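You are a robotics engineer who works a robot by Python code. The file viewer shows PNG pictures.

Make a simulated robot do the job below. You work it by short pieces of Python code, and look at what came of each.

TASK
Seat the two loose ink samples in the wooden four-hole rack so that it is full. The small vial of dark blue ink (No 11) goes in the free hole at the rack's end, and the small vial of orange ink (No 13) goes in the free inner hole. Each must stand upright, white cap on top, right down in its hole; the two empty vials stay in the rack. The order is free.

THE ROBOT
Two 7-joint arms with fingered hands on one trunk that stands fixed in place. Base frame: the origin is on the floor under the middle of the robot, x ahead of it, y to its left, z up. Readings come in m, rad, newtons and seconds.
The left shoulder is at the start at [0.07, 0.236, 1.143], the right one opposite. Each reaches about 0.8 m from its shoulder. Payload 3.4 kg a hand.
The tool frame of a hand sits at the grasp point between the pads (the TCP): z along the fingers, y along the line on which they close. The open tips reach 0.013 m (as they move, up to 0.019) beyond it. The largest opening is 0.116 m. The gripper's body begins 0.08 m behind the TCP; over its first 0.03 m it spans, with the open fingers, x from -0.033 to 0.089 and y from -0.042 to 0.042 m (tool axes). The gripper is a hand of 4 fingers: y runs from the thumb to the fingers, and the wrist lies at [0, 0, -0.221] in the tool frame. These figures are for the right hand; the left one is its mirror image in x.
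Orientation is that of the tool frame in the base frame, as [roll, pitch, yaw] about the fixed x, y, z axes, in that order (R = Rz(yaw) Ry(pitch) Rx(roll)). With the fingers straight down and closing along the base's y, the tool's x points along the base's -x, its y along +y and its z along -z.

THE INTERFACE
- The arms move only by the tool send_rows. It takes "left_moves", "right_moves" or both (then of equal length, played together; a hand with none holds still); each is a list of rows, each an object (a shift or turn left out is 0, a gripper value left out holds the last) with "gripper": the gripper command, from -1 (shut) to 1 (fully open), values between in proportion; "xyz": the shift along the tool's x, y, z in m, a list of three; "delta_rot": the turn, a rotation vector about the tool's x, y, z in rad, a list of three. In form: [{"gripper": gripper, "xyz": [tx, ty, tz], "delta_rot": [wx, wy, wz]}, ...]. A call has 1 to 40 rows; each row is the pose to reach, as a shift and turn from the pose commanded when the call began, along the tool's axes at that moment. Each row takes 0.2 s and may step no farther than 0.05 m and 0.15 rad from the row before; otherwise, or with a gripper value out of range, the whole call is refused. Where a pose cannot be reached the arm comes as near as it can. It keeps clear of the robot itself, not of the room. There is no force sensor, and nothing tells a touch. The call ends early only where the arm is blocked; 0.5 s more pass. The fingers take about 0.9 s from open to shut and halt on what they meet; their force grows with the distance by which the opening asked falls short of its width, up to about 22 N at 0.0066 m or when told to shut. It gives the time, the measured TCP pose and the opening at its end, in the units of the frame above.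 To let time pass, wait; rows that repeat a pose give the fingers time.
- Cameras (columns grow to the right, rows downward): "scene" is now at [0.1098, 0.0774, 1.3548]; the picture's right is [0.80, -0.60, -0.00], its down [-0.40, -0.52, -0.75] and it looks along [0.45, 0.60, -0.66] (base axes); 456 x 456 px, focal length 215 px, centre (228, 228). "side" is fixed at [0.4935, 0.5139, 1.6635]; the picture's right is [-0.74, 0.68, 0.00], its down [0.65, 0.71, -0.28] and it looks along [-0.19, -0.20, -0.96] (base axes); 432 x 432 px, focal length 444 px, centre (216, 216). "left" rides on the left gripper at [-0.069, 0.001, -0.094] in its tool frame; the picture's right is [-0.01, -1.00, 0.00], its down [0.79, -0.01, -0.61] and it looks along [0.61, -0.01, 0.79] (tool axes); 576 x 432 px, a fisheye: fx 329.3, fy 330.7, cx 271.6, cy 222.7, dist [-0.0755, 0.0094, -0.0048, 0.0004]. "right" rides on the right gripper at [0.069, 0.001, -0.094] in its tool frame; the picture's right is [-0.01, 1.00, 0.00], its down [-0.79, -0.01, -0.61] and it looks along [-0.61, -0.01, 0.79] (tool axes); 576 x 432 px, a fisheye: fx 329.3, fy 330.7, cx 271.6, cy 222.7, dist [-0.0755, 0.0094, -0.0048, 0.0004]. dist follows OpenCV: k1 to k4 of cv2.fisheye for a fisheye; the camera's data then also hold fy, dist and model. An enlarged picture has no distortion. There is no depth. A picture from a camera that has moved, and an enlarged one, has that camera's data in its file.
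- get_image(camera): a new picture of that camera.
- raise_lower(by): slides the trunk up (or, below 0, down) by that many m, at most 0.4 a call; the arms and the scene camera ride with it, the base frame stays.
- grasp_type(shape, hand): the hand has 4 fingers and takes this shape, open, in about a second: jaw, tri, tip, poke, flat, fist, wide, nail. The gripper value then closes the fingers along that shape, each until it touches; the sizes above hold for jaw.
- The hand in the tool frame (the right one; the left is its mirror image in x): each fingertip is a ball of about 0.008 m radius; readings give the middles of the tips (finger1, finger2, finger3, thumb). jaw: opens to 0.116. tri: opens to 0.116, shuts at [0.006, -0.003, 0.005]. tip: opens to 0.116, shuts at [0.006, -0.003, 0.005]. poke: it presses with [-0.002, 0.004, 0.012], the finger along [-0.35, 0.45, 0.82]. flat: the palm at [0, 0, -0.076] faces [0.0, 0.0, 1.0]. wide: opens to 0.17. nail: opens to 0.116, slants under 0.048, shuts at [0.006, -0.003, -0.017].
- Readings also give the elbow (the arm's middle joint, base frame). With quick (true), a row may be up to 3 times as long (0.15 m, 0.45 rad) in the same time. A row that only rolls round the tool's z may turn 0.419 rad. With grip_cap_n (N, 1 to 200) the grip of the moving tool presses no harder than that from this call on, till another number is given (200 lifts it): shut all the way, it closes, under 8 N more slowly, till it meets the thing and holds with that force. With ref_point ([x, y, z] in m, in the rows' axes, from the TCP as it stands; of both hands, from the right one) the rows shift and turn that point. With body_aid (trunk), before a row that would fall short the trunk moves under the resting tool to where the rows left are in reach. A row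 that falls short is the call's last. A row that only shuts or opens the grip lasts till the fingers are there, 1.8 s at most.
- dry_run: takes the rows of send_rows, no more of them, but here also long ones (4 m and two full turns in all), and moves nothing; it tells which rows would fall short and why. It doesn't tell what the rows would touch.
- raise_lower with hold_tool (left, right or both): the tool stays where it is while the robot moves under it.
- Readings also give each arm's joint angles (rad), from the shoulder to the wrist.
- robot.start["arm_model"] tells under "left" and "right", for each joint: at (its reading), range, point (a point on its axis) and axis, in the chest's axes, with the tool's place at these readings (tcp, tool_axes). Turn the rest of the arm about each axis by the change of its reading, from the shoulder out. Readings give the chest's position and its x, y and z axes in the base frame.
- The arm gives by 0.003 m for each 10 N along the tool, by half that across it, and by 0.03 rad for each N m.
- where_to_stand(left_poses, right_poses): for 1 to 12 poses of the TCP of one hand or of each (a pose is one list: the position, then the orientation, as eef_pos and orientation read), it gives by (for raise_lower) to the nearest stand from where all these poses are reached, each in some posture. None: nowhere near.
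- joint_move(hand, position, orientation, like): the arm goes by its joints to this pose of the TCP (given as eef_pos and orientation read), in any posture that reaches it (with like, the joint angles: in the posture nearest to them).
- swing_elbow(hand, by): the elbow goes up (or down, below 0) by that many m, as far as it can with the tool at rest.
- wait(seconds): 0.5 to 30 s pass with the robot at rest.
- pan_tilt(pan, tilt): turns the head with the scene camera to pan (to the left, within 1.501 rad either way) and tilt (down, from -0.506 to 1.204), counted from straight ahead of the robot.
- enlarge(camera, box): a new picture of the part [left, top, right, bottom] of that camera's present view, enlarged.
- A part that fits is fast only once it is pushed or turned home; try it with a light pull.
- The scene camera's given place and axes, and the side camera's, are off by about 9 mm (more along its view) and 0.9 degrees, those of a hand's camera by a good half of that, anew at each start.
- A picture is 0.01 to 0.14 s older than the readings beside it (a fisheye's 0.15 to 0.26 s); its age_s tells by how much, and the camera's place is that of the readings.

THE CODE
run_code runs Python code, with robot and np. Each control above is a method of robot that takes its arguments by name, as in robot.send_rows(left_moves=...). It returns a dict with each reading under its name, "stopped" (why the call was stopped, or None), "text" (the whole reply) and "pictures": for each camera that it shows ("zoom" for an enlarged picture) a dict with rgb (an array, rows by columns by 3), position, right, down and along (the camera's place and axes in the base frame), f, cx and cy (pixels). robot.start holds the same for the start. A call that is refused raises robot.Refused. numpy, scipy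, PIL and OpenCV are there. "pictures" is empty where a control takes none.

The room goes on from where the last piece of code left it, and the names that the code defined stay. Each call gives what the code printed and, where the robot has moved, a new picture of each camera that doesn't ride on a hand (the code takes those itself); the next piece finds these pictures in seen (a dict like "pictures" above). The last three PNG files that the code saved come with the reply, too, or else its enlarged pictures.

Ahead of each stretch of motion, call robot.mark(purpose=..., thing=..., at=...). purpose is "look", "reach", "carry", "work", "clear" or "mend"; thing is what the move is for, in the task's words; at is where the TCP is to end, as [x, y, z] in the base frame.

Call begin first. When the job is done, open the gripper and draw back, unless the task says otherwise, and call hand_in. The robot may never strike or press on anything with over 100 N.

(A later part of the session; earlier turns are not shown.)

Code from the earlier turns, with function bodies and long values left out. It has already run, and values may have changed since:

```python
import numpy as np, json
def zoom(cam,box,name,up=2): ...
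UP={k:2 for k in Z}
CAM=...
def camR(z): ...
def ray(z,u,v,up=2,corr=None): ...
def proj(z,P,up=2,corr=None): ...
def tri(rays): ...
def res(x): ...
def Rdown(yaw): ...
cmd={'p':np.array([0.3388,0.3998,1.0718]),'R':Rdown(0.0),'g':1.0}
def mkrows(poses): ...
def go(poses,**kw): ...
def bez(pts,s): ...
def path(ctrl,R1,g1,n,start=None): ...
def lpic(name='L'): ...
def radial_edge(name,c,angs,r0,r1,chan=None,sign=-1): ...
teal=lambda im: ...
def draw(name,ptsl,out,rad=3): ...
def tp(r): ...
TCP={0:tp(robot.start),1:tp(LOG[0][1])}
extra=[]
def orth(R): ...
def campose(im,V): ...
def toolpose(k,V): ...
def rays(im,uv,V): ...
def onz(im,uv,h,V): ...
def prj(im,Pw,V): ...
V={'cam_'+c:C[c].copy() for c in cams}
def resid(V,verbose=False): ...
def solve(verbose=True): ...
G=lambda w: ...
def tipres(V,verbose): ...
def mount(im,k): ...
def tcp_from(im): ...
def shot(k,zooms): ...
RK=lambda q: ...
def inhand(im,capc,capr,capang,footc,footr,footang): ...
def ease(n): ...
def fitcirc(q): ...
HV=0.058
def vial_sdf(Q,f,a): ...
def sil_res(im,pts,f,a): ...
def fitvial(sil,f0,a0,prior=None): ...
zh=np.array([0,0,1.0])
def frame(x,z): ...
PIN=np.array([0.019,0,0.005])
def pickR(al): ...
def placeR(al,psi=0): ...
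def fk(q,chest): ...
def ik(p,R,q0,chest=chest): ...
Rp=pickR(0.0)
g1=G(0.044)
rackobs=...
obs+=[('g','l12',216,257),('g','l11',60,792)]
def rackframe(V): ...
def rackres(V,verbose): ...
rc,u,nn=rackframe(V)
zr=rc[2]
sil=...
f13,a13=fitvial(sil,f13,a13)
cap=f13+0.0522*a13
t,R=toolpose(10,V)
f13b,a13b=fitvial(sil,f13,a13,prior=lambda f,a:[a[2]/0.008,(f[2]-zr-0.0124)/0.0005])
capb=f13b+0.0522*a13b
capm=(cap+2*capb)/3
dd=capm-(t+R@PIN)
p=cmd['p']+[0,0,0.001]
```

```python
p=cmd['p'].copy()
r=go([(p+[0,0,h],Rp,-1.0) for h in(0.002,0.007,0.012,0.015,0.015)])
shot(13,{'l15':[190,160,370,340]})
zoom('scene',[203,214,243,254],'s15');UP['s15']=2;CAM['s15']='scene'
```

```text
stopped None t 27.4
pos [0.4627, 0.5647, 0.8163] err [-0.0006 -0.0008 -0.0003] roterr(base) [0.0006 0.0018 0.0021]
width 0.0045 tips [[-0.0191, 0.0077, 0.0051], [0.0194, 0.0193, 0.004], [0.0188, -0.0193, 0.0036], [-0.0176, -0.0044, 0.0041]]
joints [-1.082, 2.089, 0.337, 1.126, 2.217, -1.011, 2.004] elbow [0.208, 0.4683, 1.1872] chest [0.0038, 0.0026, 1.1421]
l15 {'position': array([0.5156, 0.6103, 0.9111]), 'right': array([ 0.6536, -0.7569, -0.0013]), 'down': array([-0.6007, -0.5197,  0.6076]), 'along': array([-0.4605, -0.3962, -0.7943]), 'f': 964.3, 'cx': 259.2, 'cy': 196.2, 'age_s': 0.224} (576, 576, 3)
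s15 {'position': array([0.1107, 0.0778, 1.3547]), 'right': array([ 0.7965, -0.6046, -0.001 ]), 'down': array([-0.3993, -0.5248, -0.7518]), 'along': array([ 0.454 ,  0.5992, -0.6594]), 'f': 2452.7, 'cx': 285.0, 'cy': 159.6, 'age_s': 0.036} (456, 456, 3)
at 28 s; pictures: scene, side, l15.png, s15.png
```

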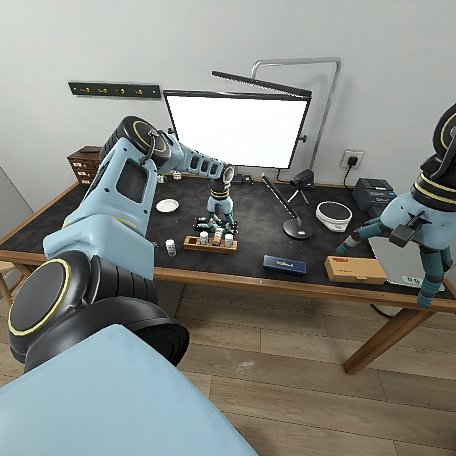

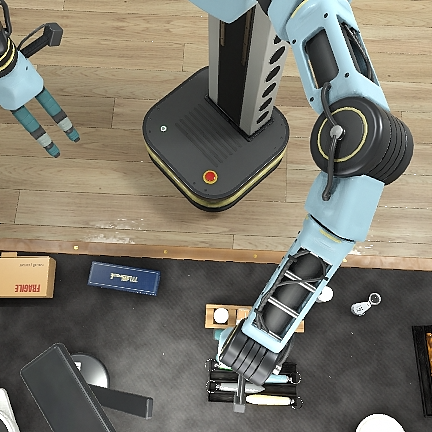

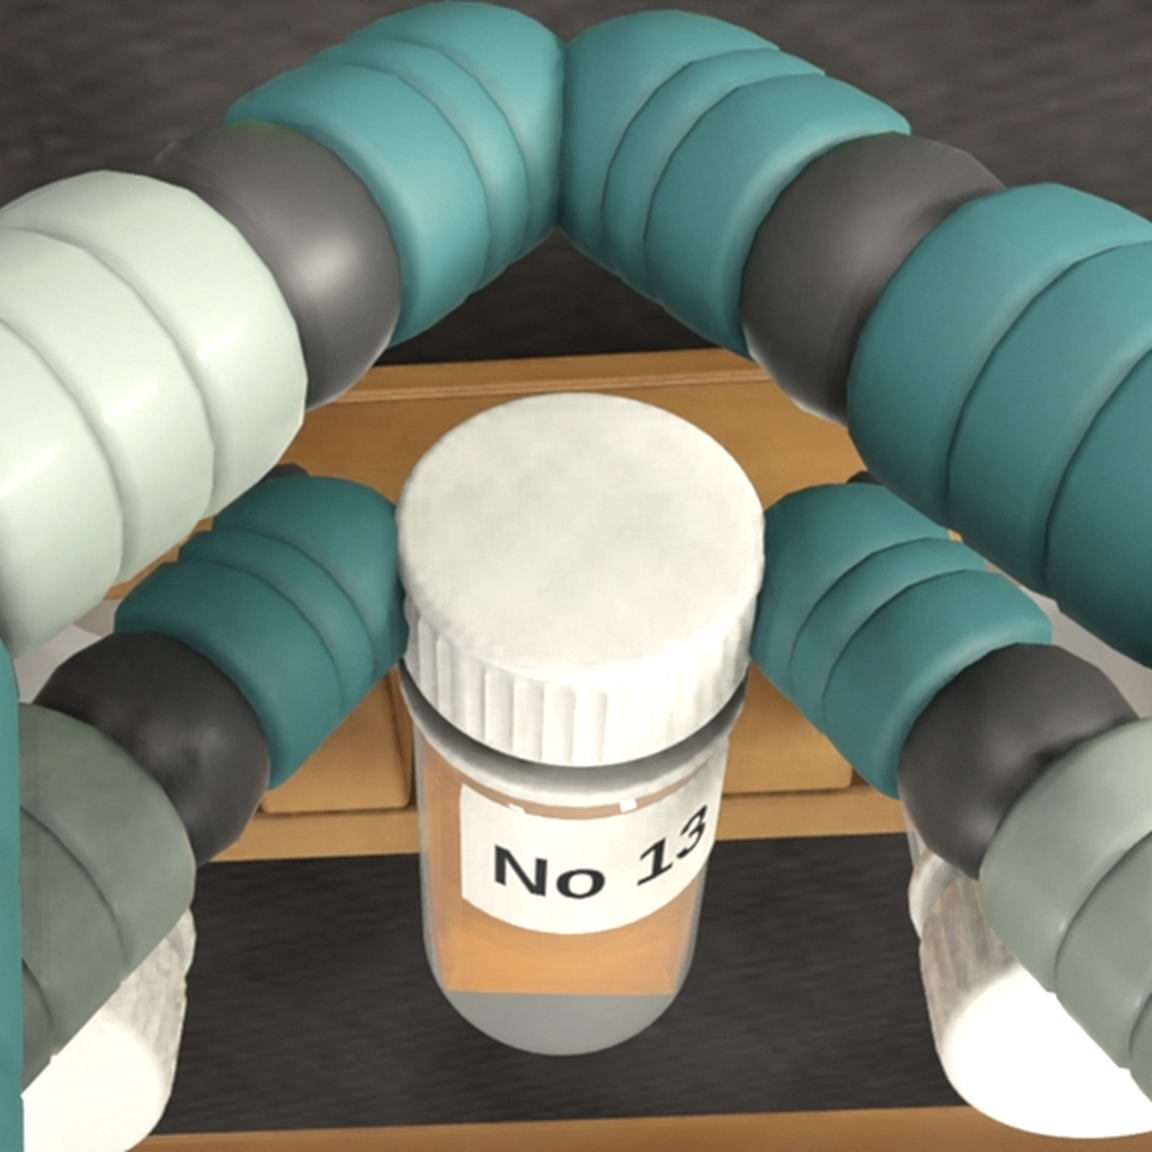

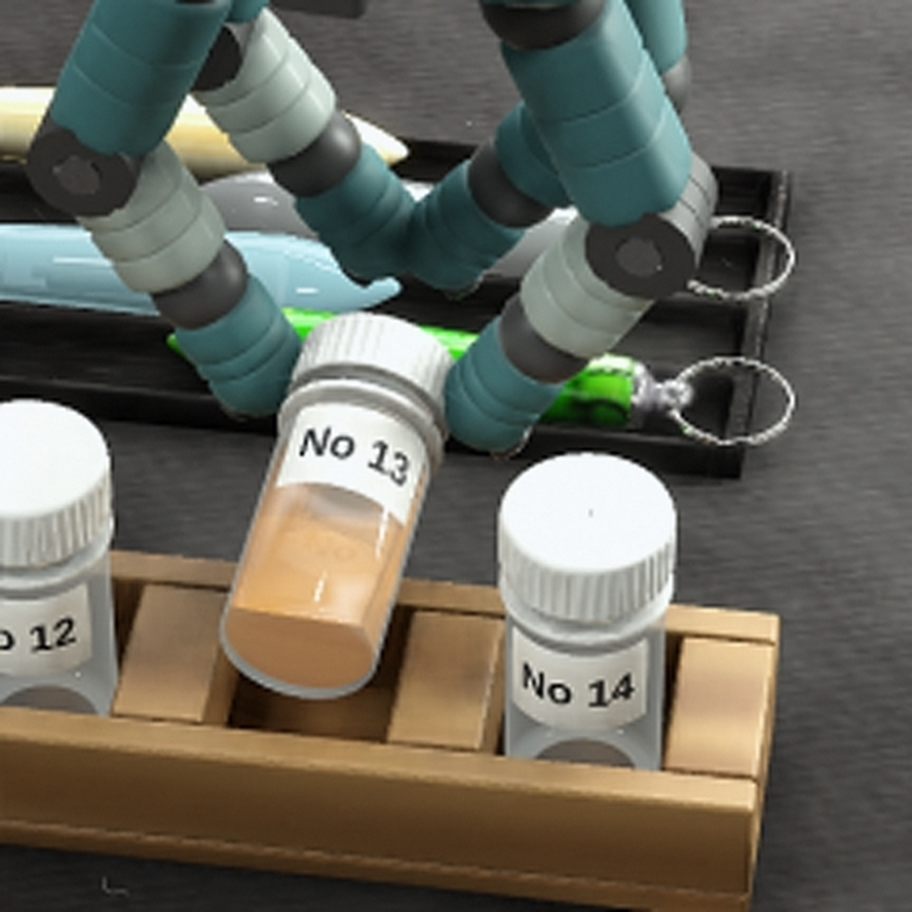

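```python
shot(14,{'l16':[190,160,370,340]})
zoom('scene',[203,214,243,254],'s16');UP['s16']=2;CAM['s16']='scene'
def vial_outline(im,f,a,n=60):
    e1=np.cross(a,[0.3,0.5,0.81]);e1/=np.linalg.norm(e1);e2=np.cross(a,e1);th=np.linspace(0,2*np.pi,n)
    ring=np.cos(th)[:,None]*e1+np.sin(th)[:,None]*e2
    return np.vstack([prj(im,f+s*a+rad*ring,V) for s,rad in((0.0005,0.0122),(0.0473,0.0132),(0.0577,0.013))])
s15=[('l15',np.array([(580,393),(490,414),(680,418),(399,520),(764,530),(424,900),(699,900),(450,1005),(500,1042),(562,1055),(625,1040),(675,1000)],float),0.0003)]
fA,aA=fitvial(s15,f13b+[0,0,0.005],(a13b+[0,0,0.2])/np.linalg.norm(a13b+[0,0,0.2]))
t,R=toolpose(13,V);print('axis',aA.round(3),np.degrees(np.arcsin(aA[2])),'capmid tool',(R.T@(fA+0.0527*aA-t)).round(4))
```

```text
l16 {'position': array([0.5156, 0.6106, 0.9111]), 'right': array([ 0.6537, -0.7568, -0.001 ]), 'down': array([-0.6007, -0.5196,  0.6076]), 'along': array([-0.4603, -0.3965, -0.7943]), 'f': 964.3, 'cx': 259.2, 'cy': 196.2, 'age_s': 0.224} (576, 576, 3)
s16 {'position': array([0.1107, 0.0778, 1.3547]), 'right': array([ 0.7965, -0.6046, -0.001 ]), 'down': array([-0.3993, -0.5248, -0.7518]), 'along': array([ 0.454 ,  0.5992, -0.6594]), 'f': 2452.7, 'cx': 285.0, 'cy': 159.6, 'age_s': 0.036} (456, 456, 3)
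l15 [ 0.12 -0.21  0.05 -0.   -0.07  0.04  0.02  0.13 -0.03 -0.08 -0.1   0.18]
axis [0.76  0.639 0.119] 6.858384682164342 capmid tool [ 0.0198 -0.0005  0.0084]
at 28 s; pictures: l16.png, s16.png
```

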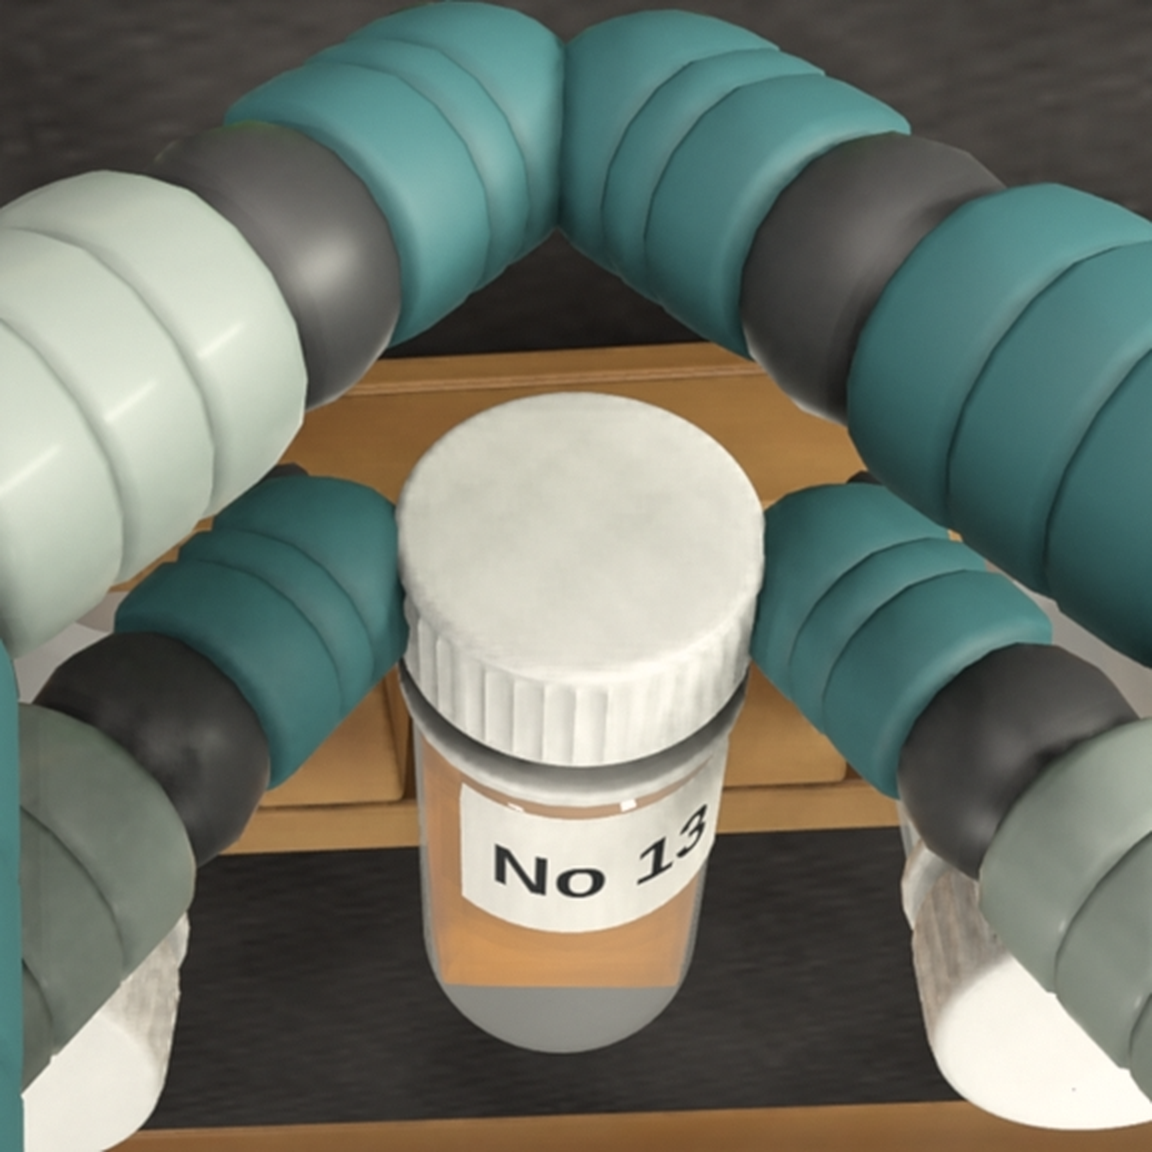

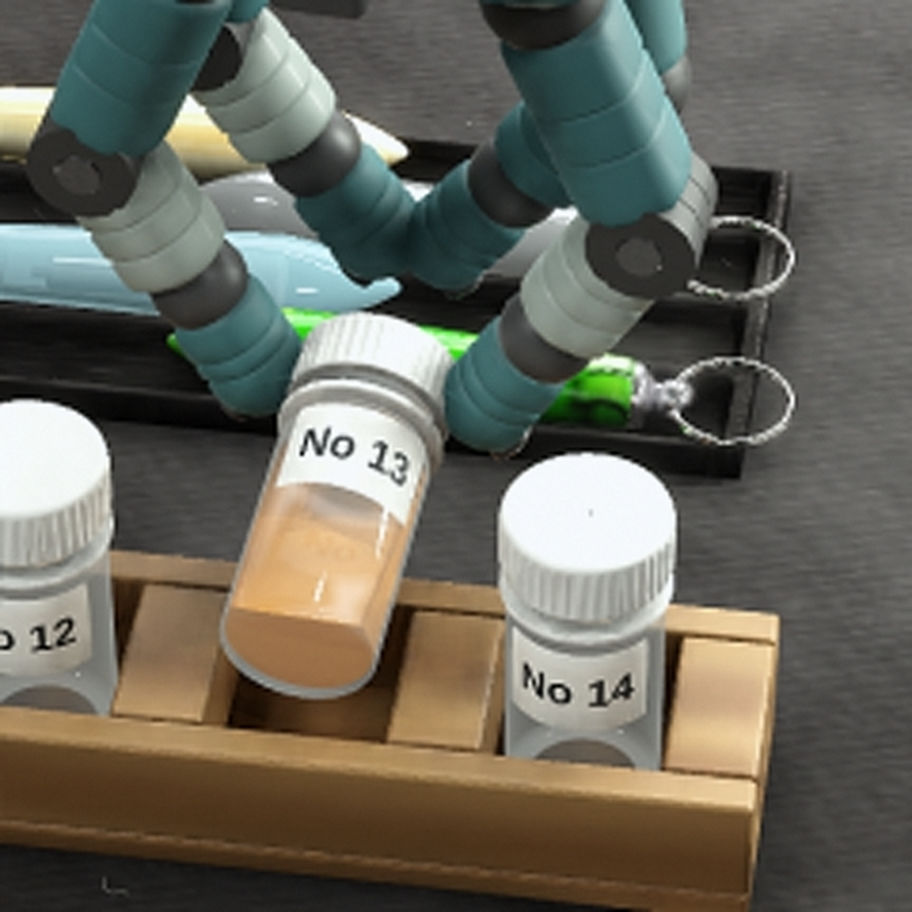

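```python
p=cmd['p'].copy()
r=go([(p+[0,0,h],Rp,-1.0) for h in(0.001,0.004,0.009,0.014,0.017,0.017)],grip_cap_n=2)
shot(15,{'l17':[190,160,370,340]})
zoom('scene',[203,214,243,254],'s17');UP['s17']=2;CAM['s17']='scene'
```

```text
stopped None t 29.0
pos [0.4632, 0.5643, 0.8327] err [-0.0001 -0.0012 -0.0009] roterr(base) [0.0006 0.0018 0.0021]
width 0.0044 tips [[-0.0192, 0.0089, 0.0051], [0.0193, 0.0199, 0.0052], [0.0196, -0.0183, 0.0056], [-0.0176, -0.0044, 0.0041]]
joints [-1.014, 2.079, 0.318, 1.15, 2.192, -1.045, 2.019] elbow [0.2053, 0.4712, 1.1928] chest [0.0037, 0.0026, 1.1421]
l17 {'position': array([0.5157, 0.6098, 0.9272]), 'right': array([ 0.6538, -0.7566, -0.0019]), 'down': array([-0.5997, -0.5198,  0.6084]), 'along': array([-0.4614, -0.3967, -0.7936]), 'f': 964.3, 'cx': 259.2, 'cy': 196.2, 'age_s': 0.251} (576, 576, 3)
s17 {'position': array([0.1107, 0.0778, 1.3547]), 'right': array([ 0.7965, -0.6046, -0.001 ]), 'down': array([-0.3992, -0.5248, -0.7518]), 'along': array([ 0.454 ,  0.5992, -0.6594]), 'f': 2452.7, 'cx': 285.0, 'cy': 159.6, 'age_s': 0.03} (456, 456, 3)
at 29 s; pictures: scene, side, l17.png, s17.png
```

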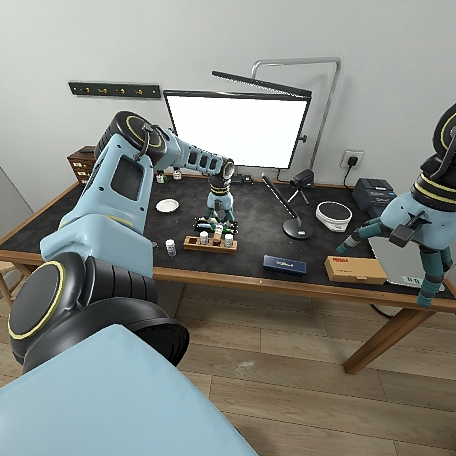

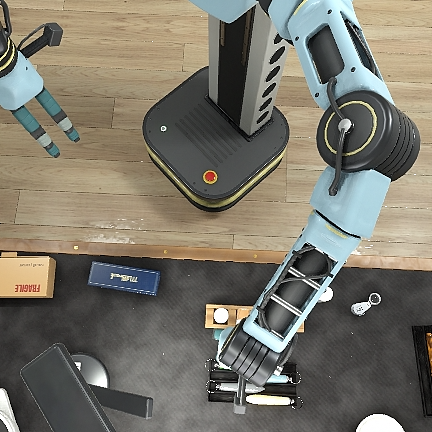

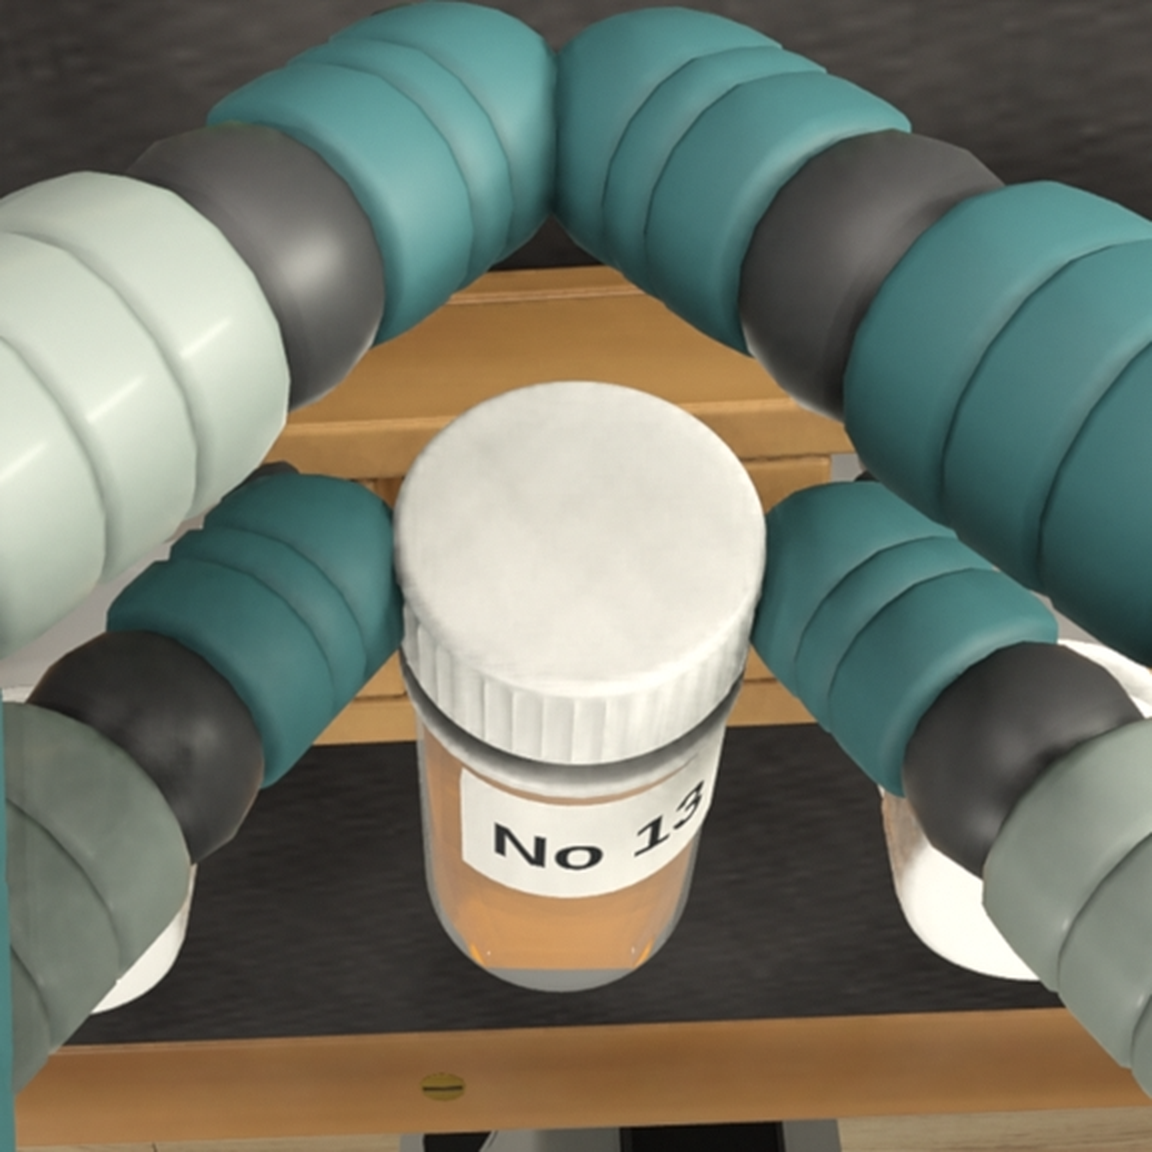

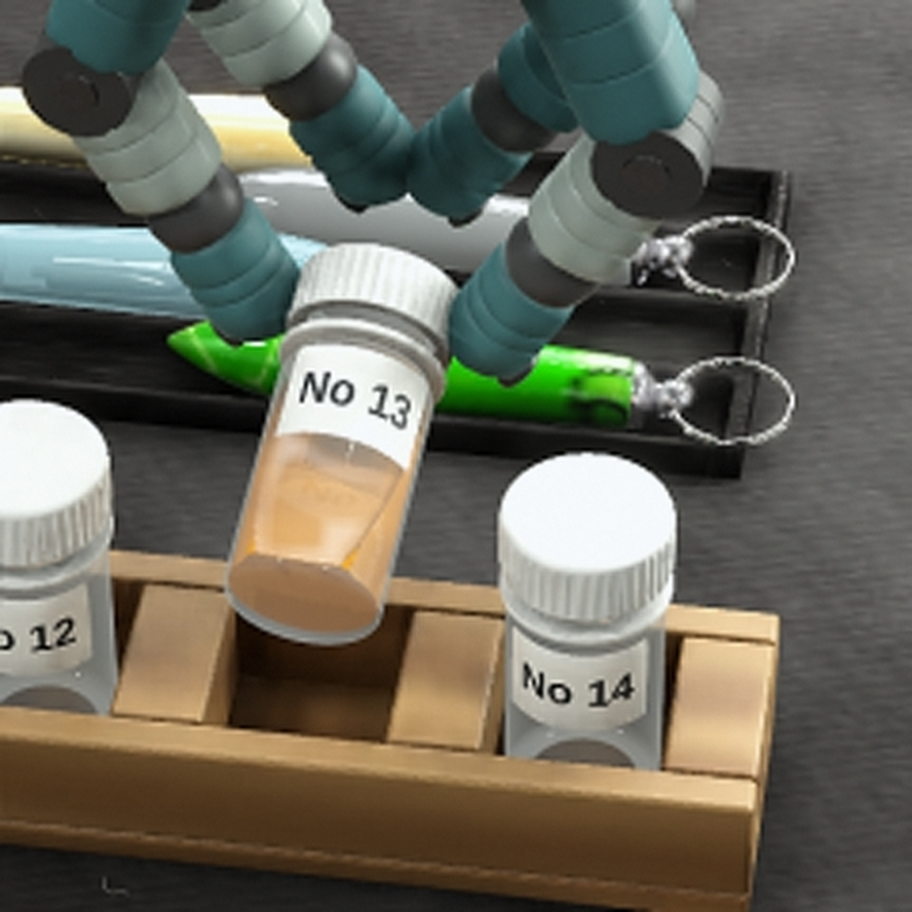

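```python
s17=[('l17',np.array([(580,381),(490,404),(680,408),(395,530),(766,540),(424,850),(696,850),(445,935),(500,978),(560,992),(620,977),(672,935)],float),0.0003)]
fB,aB=fitvial(s17,fA+[0,0,0.011],(aA+[0,0,0.1])/np.linalg.norm(aA+[0,0,0.1]))
t,R=toolpose(15,V);print('axis',aB.round(3),np.degrees(np.arcsin(aB[2])),'capmid tool',(R.T@(fB+0.0527*aB-t)).round(4))
r=robot.wait(seconds=2.0);print(r['left_fingertips'],r['left_gripper_width'])
shot(16,{'l18':[190,160,370,340]})
zoom('scene',[203,214,243,254],'s18');UP['s18']=2;CAM['s18']='scene'
```

```text
l17 [ 0.12 -0.23  0.05 -0.03 -0.14  0.09  0.09  0.2  -0.1  -0.05 -0.12  0.22]
axis [0.74  0.623 0.253] 14.66521718103171 capmid tool [ 0.0183 -0.0004  0.0068]
[[-0.0192, 0.0089, 0.0051], [0.0189, 0.0195, 0.0054], [0.0184, -0.0196, 0.0037], [-0.0176, -0.0043, 0.0043]] 0.0044
l18 {'position': array([0.5158, 0.61  , 0.9273]), 'right': array([ 0.6537, -0.7566, -0.0021]), 'down': array([-0.5996, -0.5197,  0.6085]), 'along': array([-0.4616, -0.3966, -0.7935]), 'f': 964.3, 'cx': 259.2, 'cy': 196.2, 'age_s': 0.251} (576, 576, 3)
s18 {'position': array([0.1107, 0.0778, 1.3547]), 'right': array([ 0.7965, -0.6046, -0.001 ]), 'down': array([-0.3993, -0.5248, -0.7518]), 'along': array([ 0.454 ,  0.5992, -0.6594]), 'f': 2452.7, 'cx': 285.0, 'cy': 159.6, 'age_s': 0.03} (456, 456, 3)
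at 31 s; pictures: scene, side, l18.png, s18.png
```

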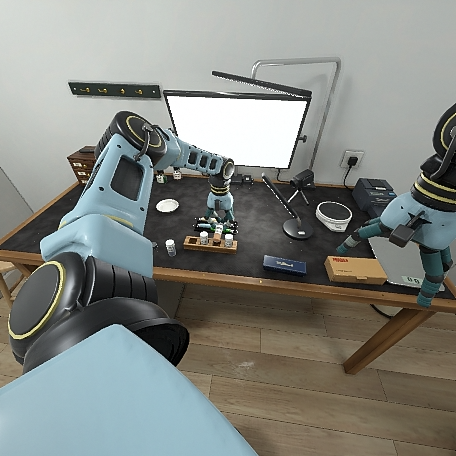

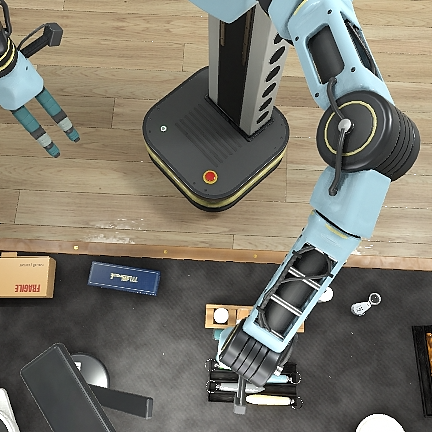

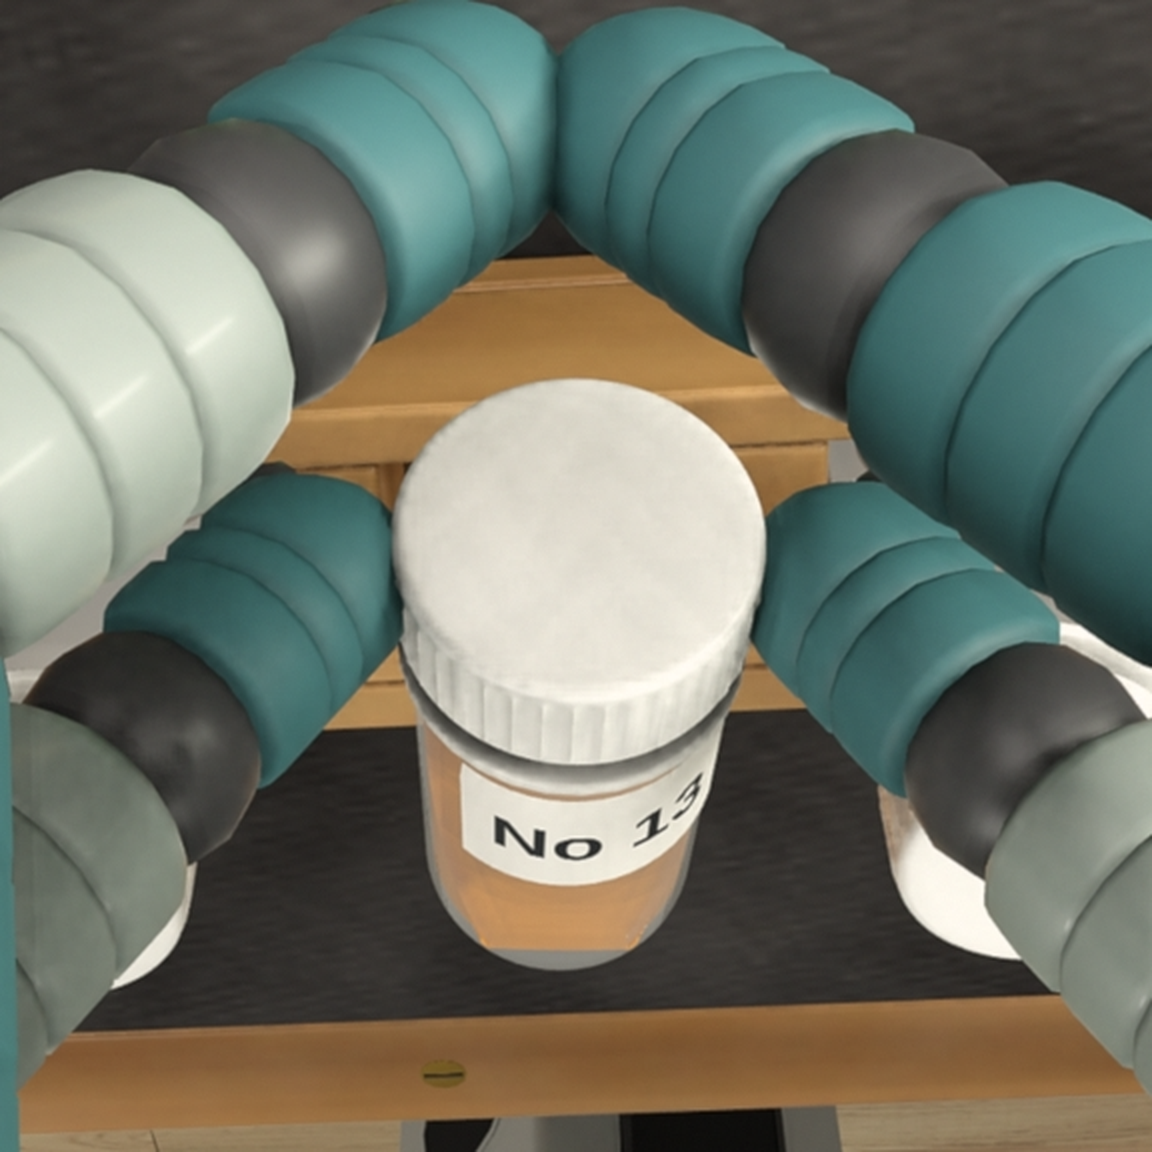

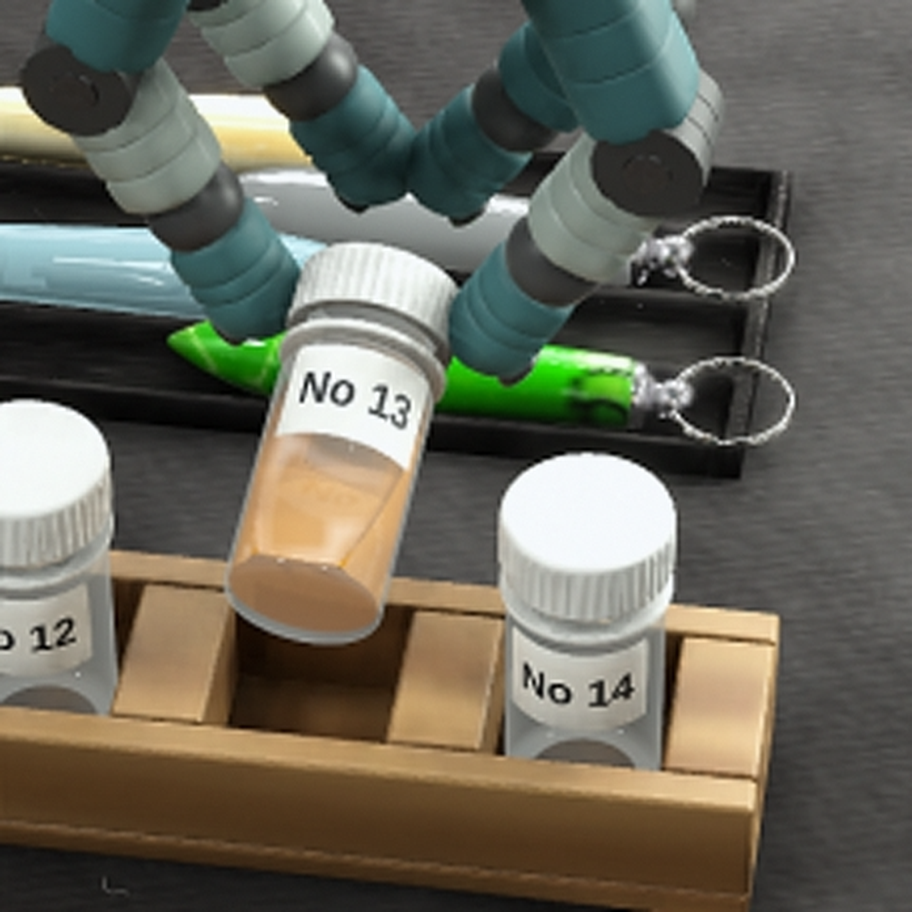

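```python
p=cmd['p'].copy()
r=go([(p,Rp,-1.0)]*5,grip_cap_n=1)
shot(17,{'l19':[190,160,370,340]})
zoom('scene',[203,214,243,254],'s19');UP['s19']=2;CAM['s19']='scene'
```

```text
stopped None t 32.0
pos [0.4632, 0.5644, 0.8327] err [-0.0001 -0.0011 -0.0009] roterr(base) [0.0006 0.0018 0.0021]
width 0.0038 tips [[-0.0192, 0.0089, 0.0051], [0.0189, 0.0195, 0.0054], [0.0189, -0.0194, 0.0053], [-0.0176, -0.0043, 0.0043]]
joints [-1.016, 2.079, 0.318, 1.148, 2.192, -1.047, 2.019] elbow [0.2053, 0.4712, 1.1928] chest [0.0037, 0.0026, 1.1421]
l19 {'position': array([0.5158, 0.61  , 0.9273]), 'right': array([ 0.6538, -0.7566, -0.0021]), 'down': array([-0.5995, -0.5197,  0.6086]), 'along': array([-0.4616, -0.3967, -0.7934]), 'f': 964.3, 'cx': 259.2, 'cy': 196.2, 'age_s': 0.238} (576, 576, 3)
s19 {'position': array([0.1107, 0.0778, 1.3547]), 'right': array([ 0.7965, -0.6046, -0.001 ]), 'down': array([-0.3993, -0.5248, -0.7518]), 'along': array([ 0.454 ,  0.5992, -0.6594]), 'f': 2452.7, 'cx': 285.0, 'cy': 159.6, 'age_s': 0.05} (456, 456, 3)
at 32 s; pictures: scene, side, l19.png, s19.png
```

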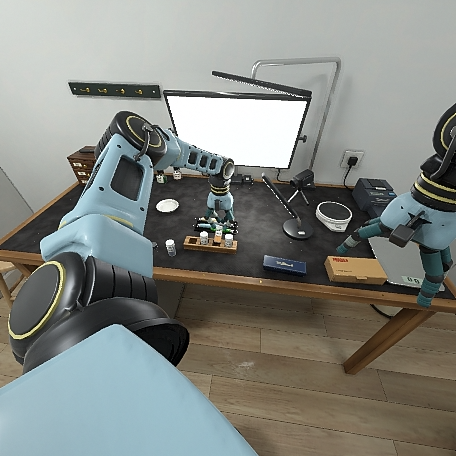

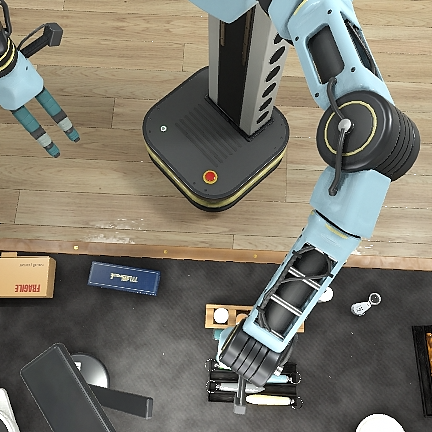

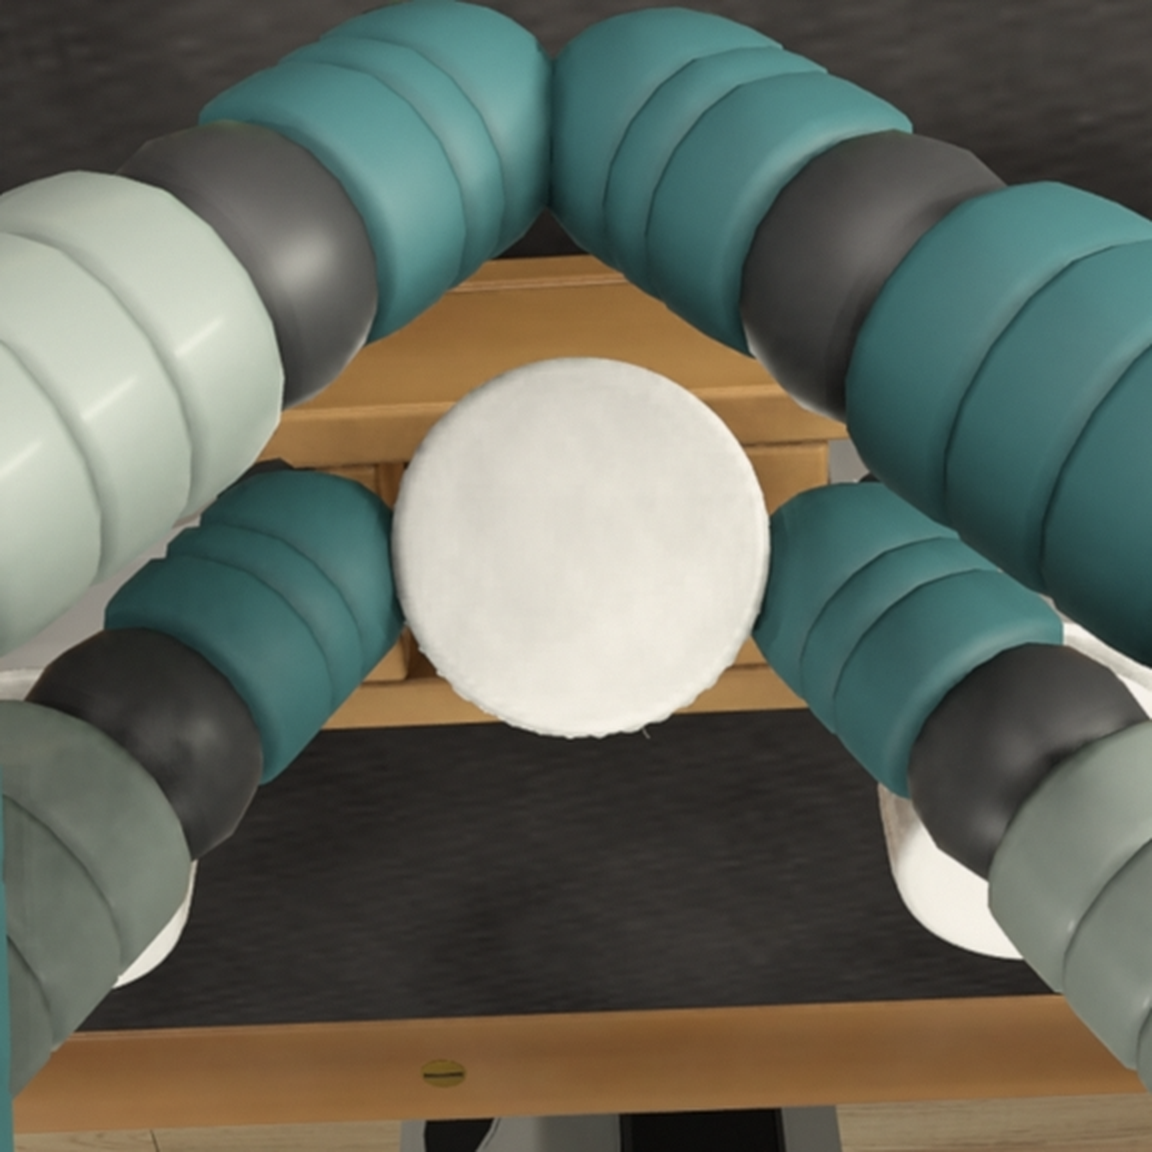

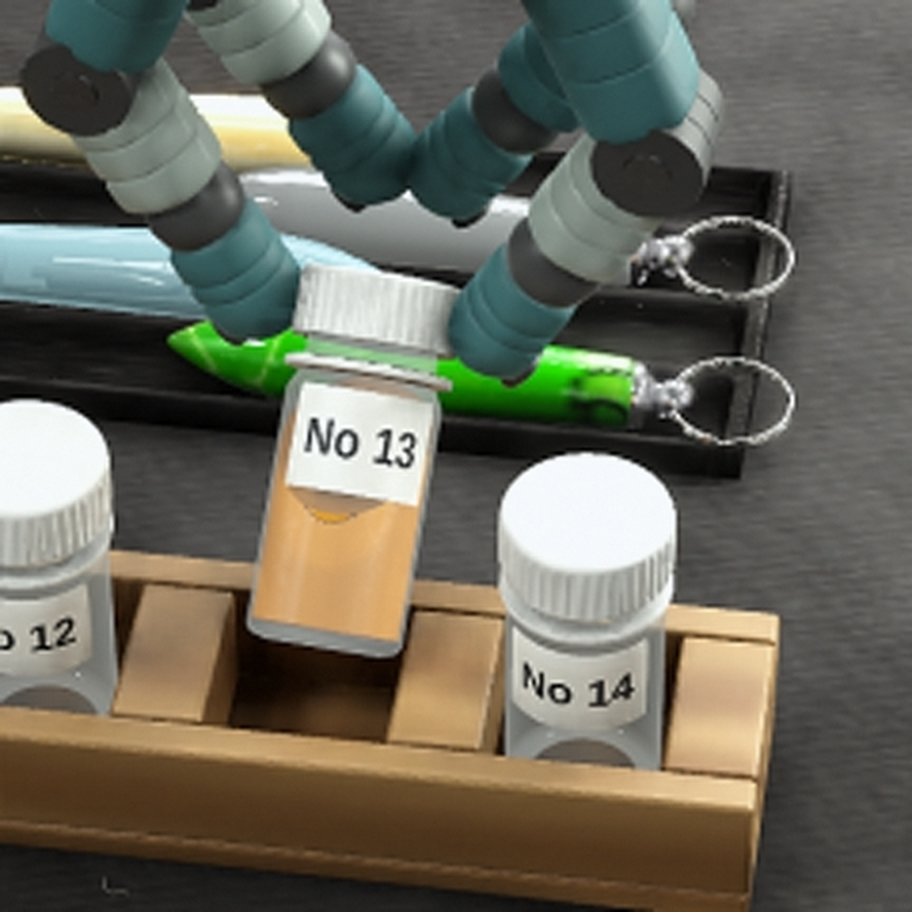

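```python
p=cmd['p'].copy()
r=go([(p,Rp,-1.0)]*3+[(p+[0,0,h],Rp,-1.0) for h in(0.003,0.010,0.018,0.022,0.022)],grip_cap_n=8)
shot(18,{'l20':[190,160,370,340]})
zoom('scene',[203,210,243,250],'s20');UP['s20']=2;CAM['s20']='scene'
```

```text
stopped None t 33.9
pos [0.4624, 0.5639, 0.8562] err [-0.0009 -0.0016  0.0006] roterr(base) [0.0006 0.0018 0.0021]
width 0.0034 tips [[-0.0194, 0.0072, 0.0048], [0.0192, 0.018, 0.0043], [0.0189, -0.0182, 0.0039], [-0.0182, -0.003, 0.0038]]
joints [-0.927, 2.065, 0.295, 1.173, 2.164, -1.098, 2.033] elbow [0.1959, 0.475, 1.2063] chest [0.0037, 0.0026, 1.1421]
l20 {'position': array([0.5142, 0.6113, 0.9511]), 'right': array([ 0.6545, -0.7561, -0.001 ]), 'down': array([-0.5998, -0.52  ,  0.6082]), 'along': array([-0.4604, -0.3974, -0.7938]), 'f': 964.3, 'cx': 259.2, 'cy': 196.2, 'age_s': 0.254} (576, 576, 3)
s20 {'position': array([0.1107, 0.0778, 1.3547]), 'right': array([ 0.7965, -0.6046, -0.001 ]), 'down': array([-0.3992, -0.5248, -0.7518]), 'along': array([ 0.454 ,  0.5992, -0.6594]), 'f': 2452.7, 'cx': 285.0, 'cy': 205.2, 'age_s': 0.033} (456, 456, 3)
at 34 s; pictures: scene, side, l20.png, s20.png
```

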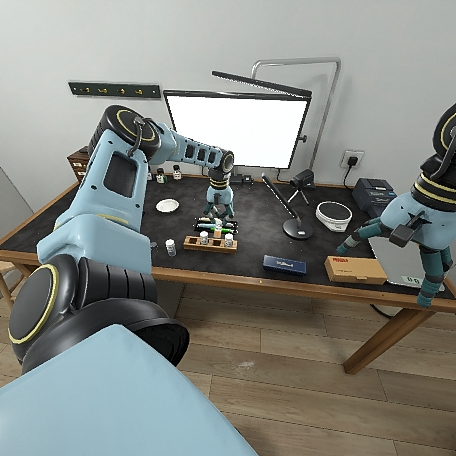

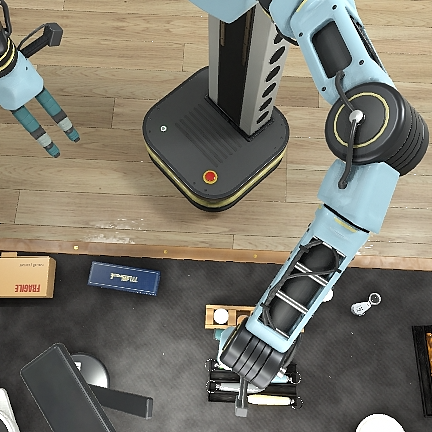

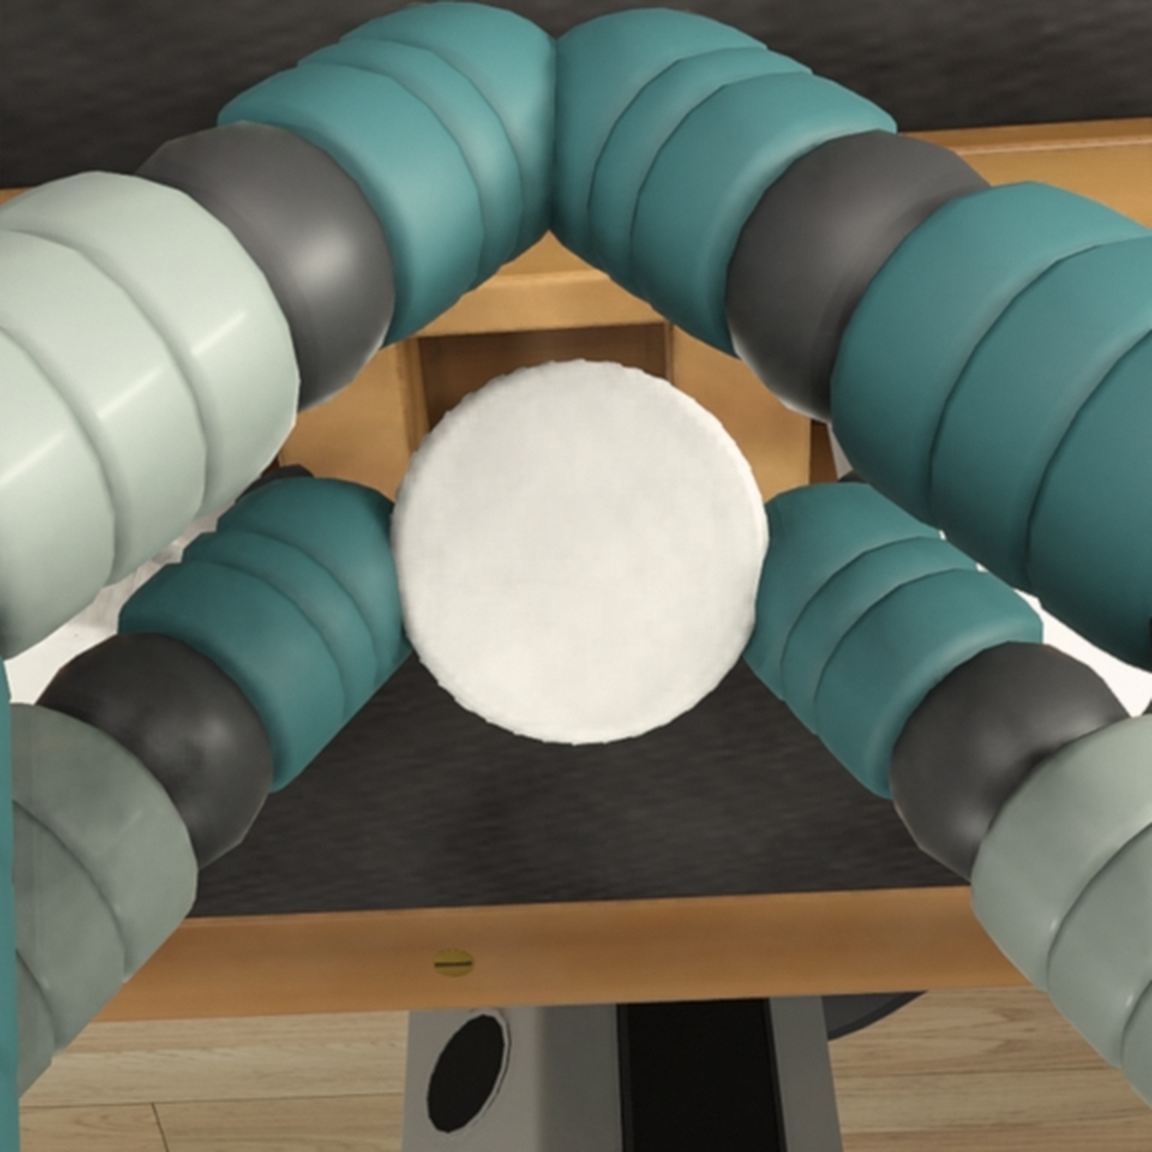

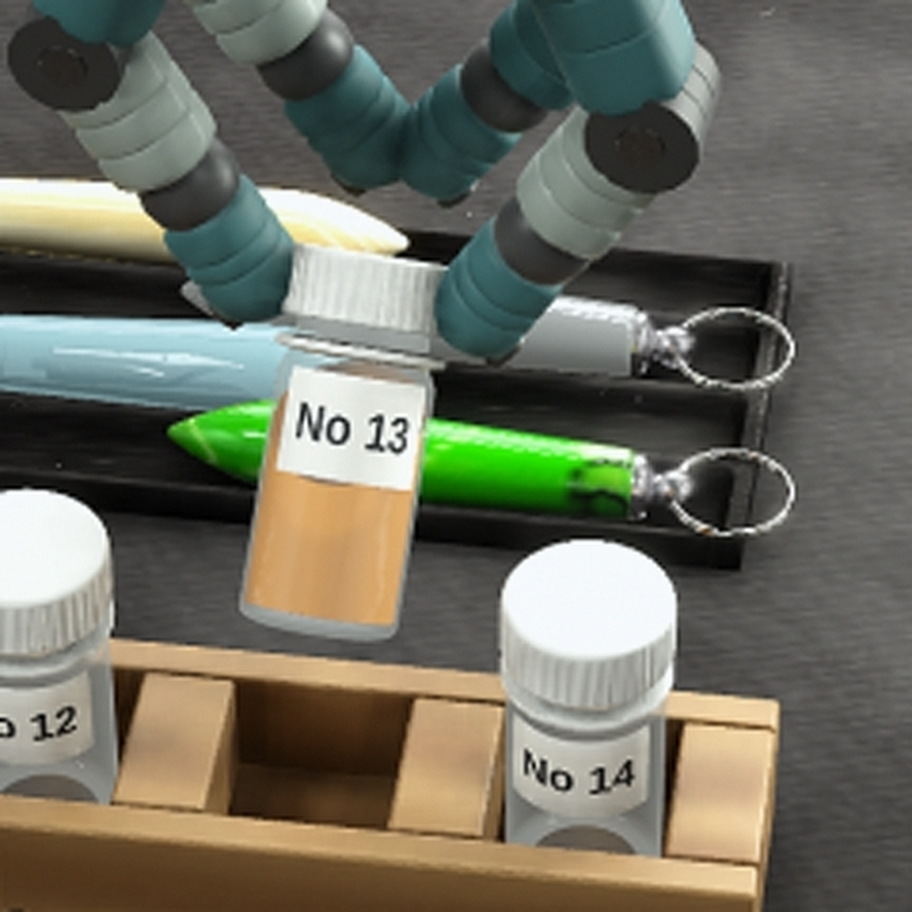

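```python
s20=[('l20',radial_edge('l20',(580,552),np.r_[np.arange(30,151,15),np.arange(210,331,15)],170,210),0.0002),
     ('s20',np.array([(240,600),(256,490),(275,380),(398,622),(414,510),(432,390),(280,629),(320,636),(360,639),(330,249),(400,259)],float),0.0005)]
t,R=toolpose(18,V)
a0=R@np.array([-np.cos(0.87),0,-np.sin(0.87)]);f0=t+R@PIN-0.0527*a0
fC,aC=fitvial(s20,f0,a0)
aT=R.T@aC;fT=R.T@(fC-t);print('axis tool',aT.round(3),'beta',np.degrees(np.arctan2(-aT[2],-aT[0])),'foot tool',fT.round(4),'capmid',(fT+0.0527*aT).round(4))
def handpts(w_act=0.019,w_idle=0.005):
    out=[]
    for x,w in((0.019,w_act),(-0.019,w_idle)):
        for s in(1,-1):
            ch=[((w,0.006),.0085),((w+0.013,-0.007),.009),((0.6*w+0.041,-0.030),.011),((0.025,-0.078),.011)]
            for (a,ra),(b,rb) in zip(ch[:-1],ch[1:]):
                for k in np.linspace(0,1,4): out.append([x,s*(a[0]*(1-k)+b[0]*k),a[1]*(1-k)+b[1]*k,ra*(1-k)+rb*k])
    return np.array(out)
def clearance(p,R,objs,vial=None,hp=None):
    hp=handpts() if hp is None else hp
    Q=p+R.apply(hp[:,:3]);rad=hp[:,3]
    if vial is not None:
        ss=np.linspace(0.004,0.054,8);Q=np.vstack([Q,p+R.apply(vial[0]+ss[:,None]*vial[1])]);rad=np.r_[rad,np.full(8,0.0132)]
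    return [round(float((vial_sdf(Q,o-[0,0,HV],zh)-rad).min()),4) for o in objs]
```

```text
l20 [0.04 0.14 0.11 0.12 0.15 0.13 0.15 0.19 0.08 0.26 0.16 0.1  0.07 0.25
 0.11 0.07 0.17 0.07]
s20 [ 0.46 -0.2  -1.31 -0.25  0.34  1.11  0.49  0.75  0.76  0.19 -0.16]
axis tool [-0.622  0.029 -0.782] beta 51.49020601286706 foot tool [ 0.0495 -0.0018  0.048 ] capmid [ 0.0167 -0.0003  0.0068]
at 34 s; pictures: none, as the robot has not moved
```

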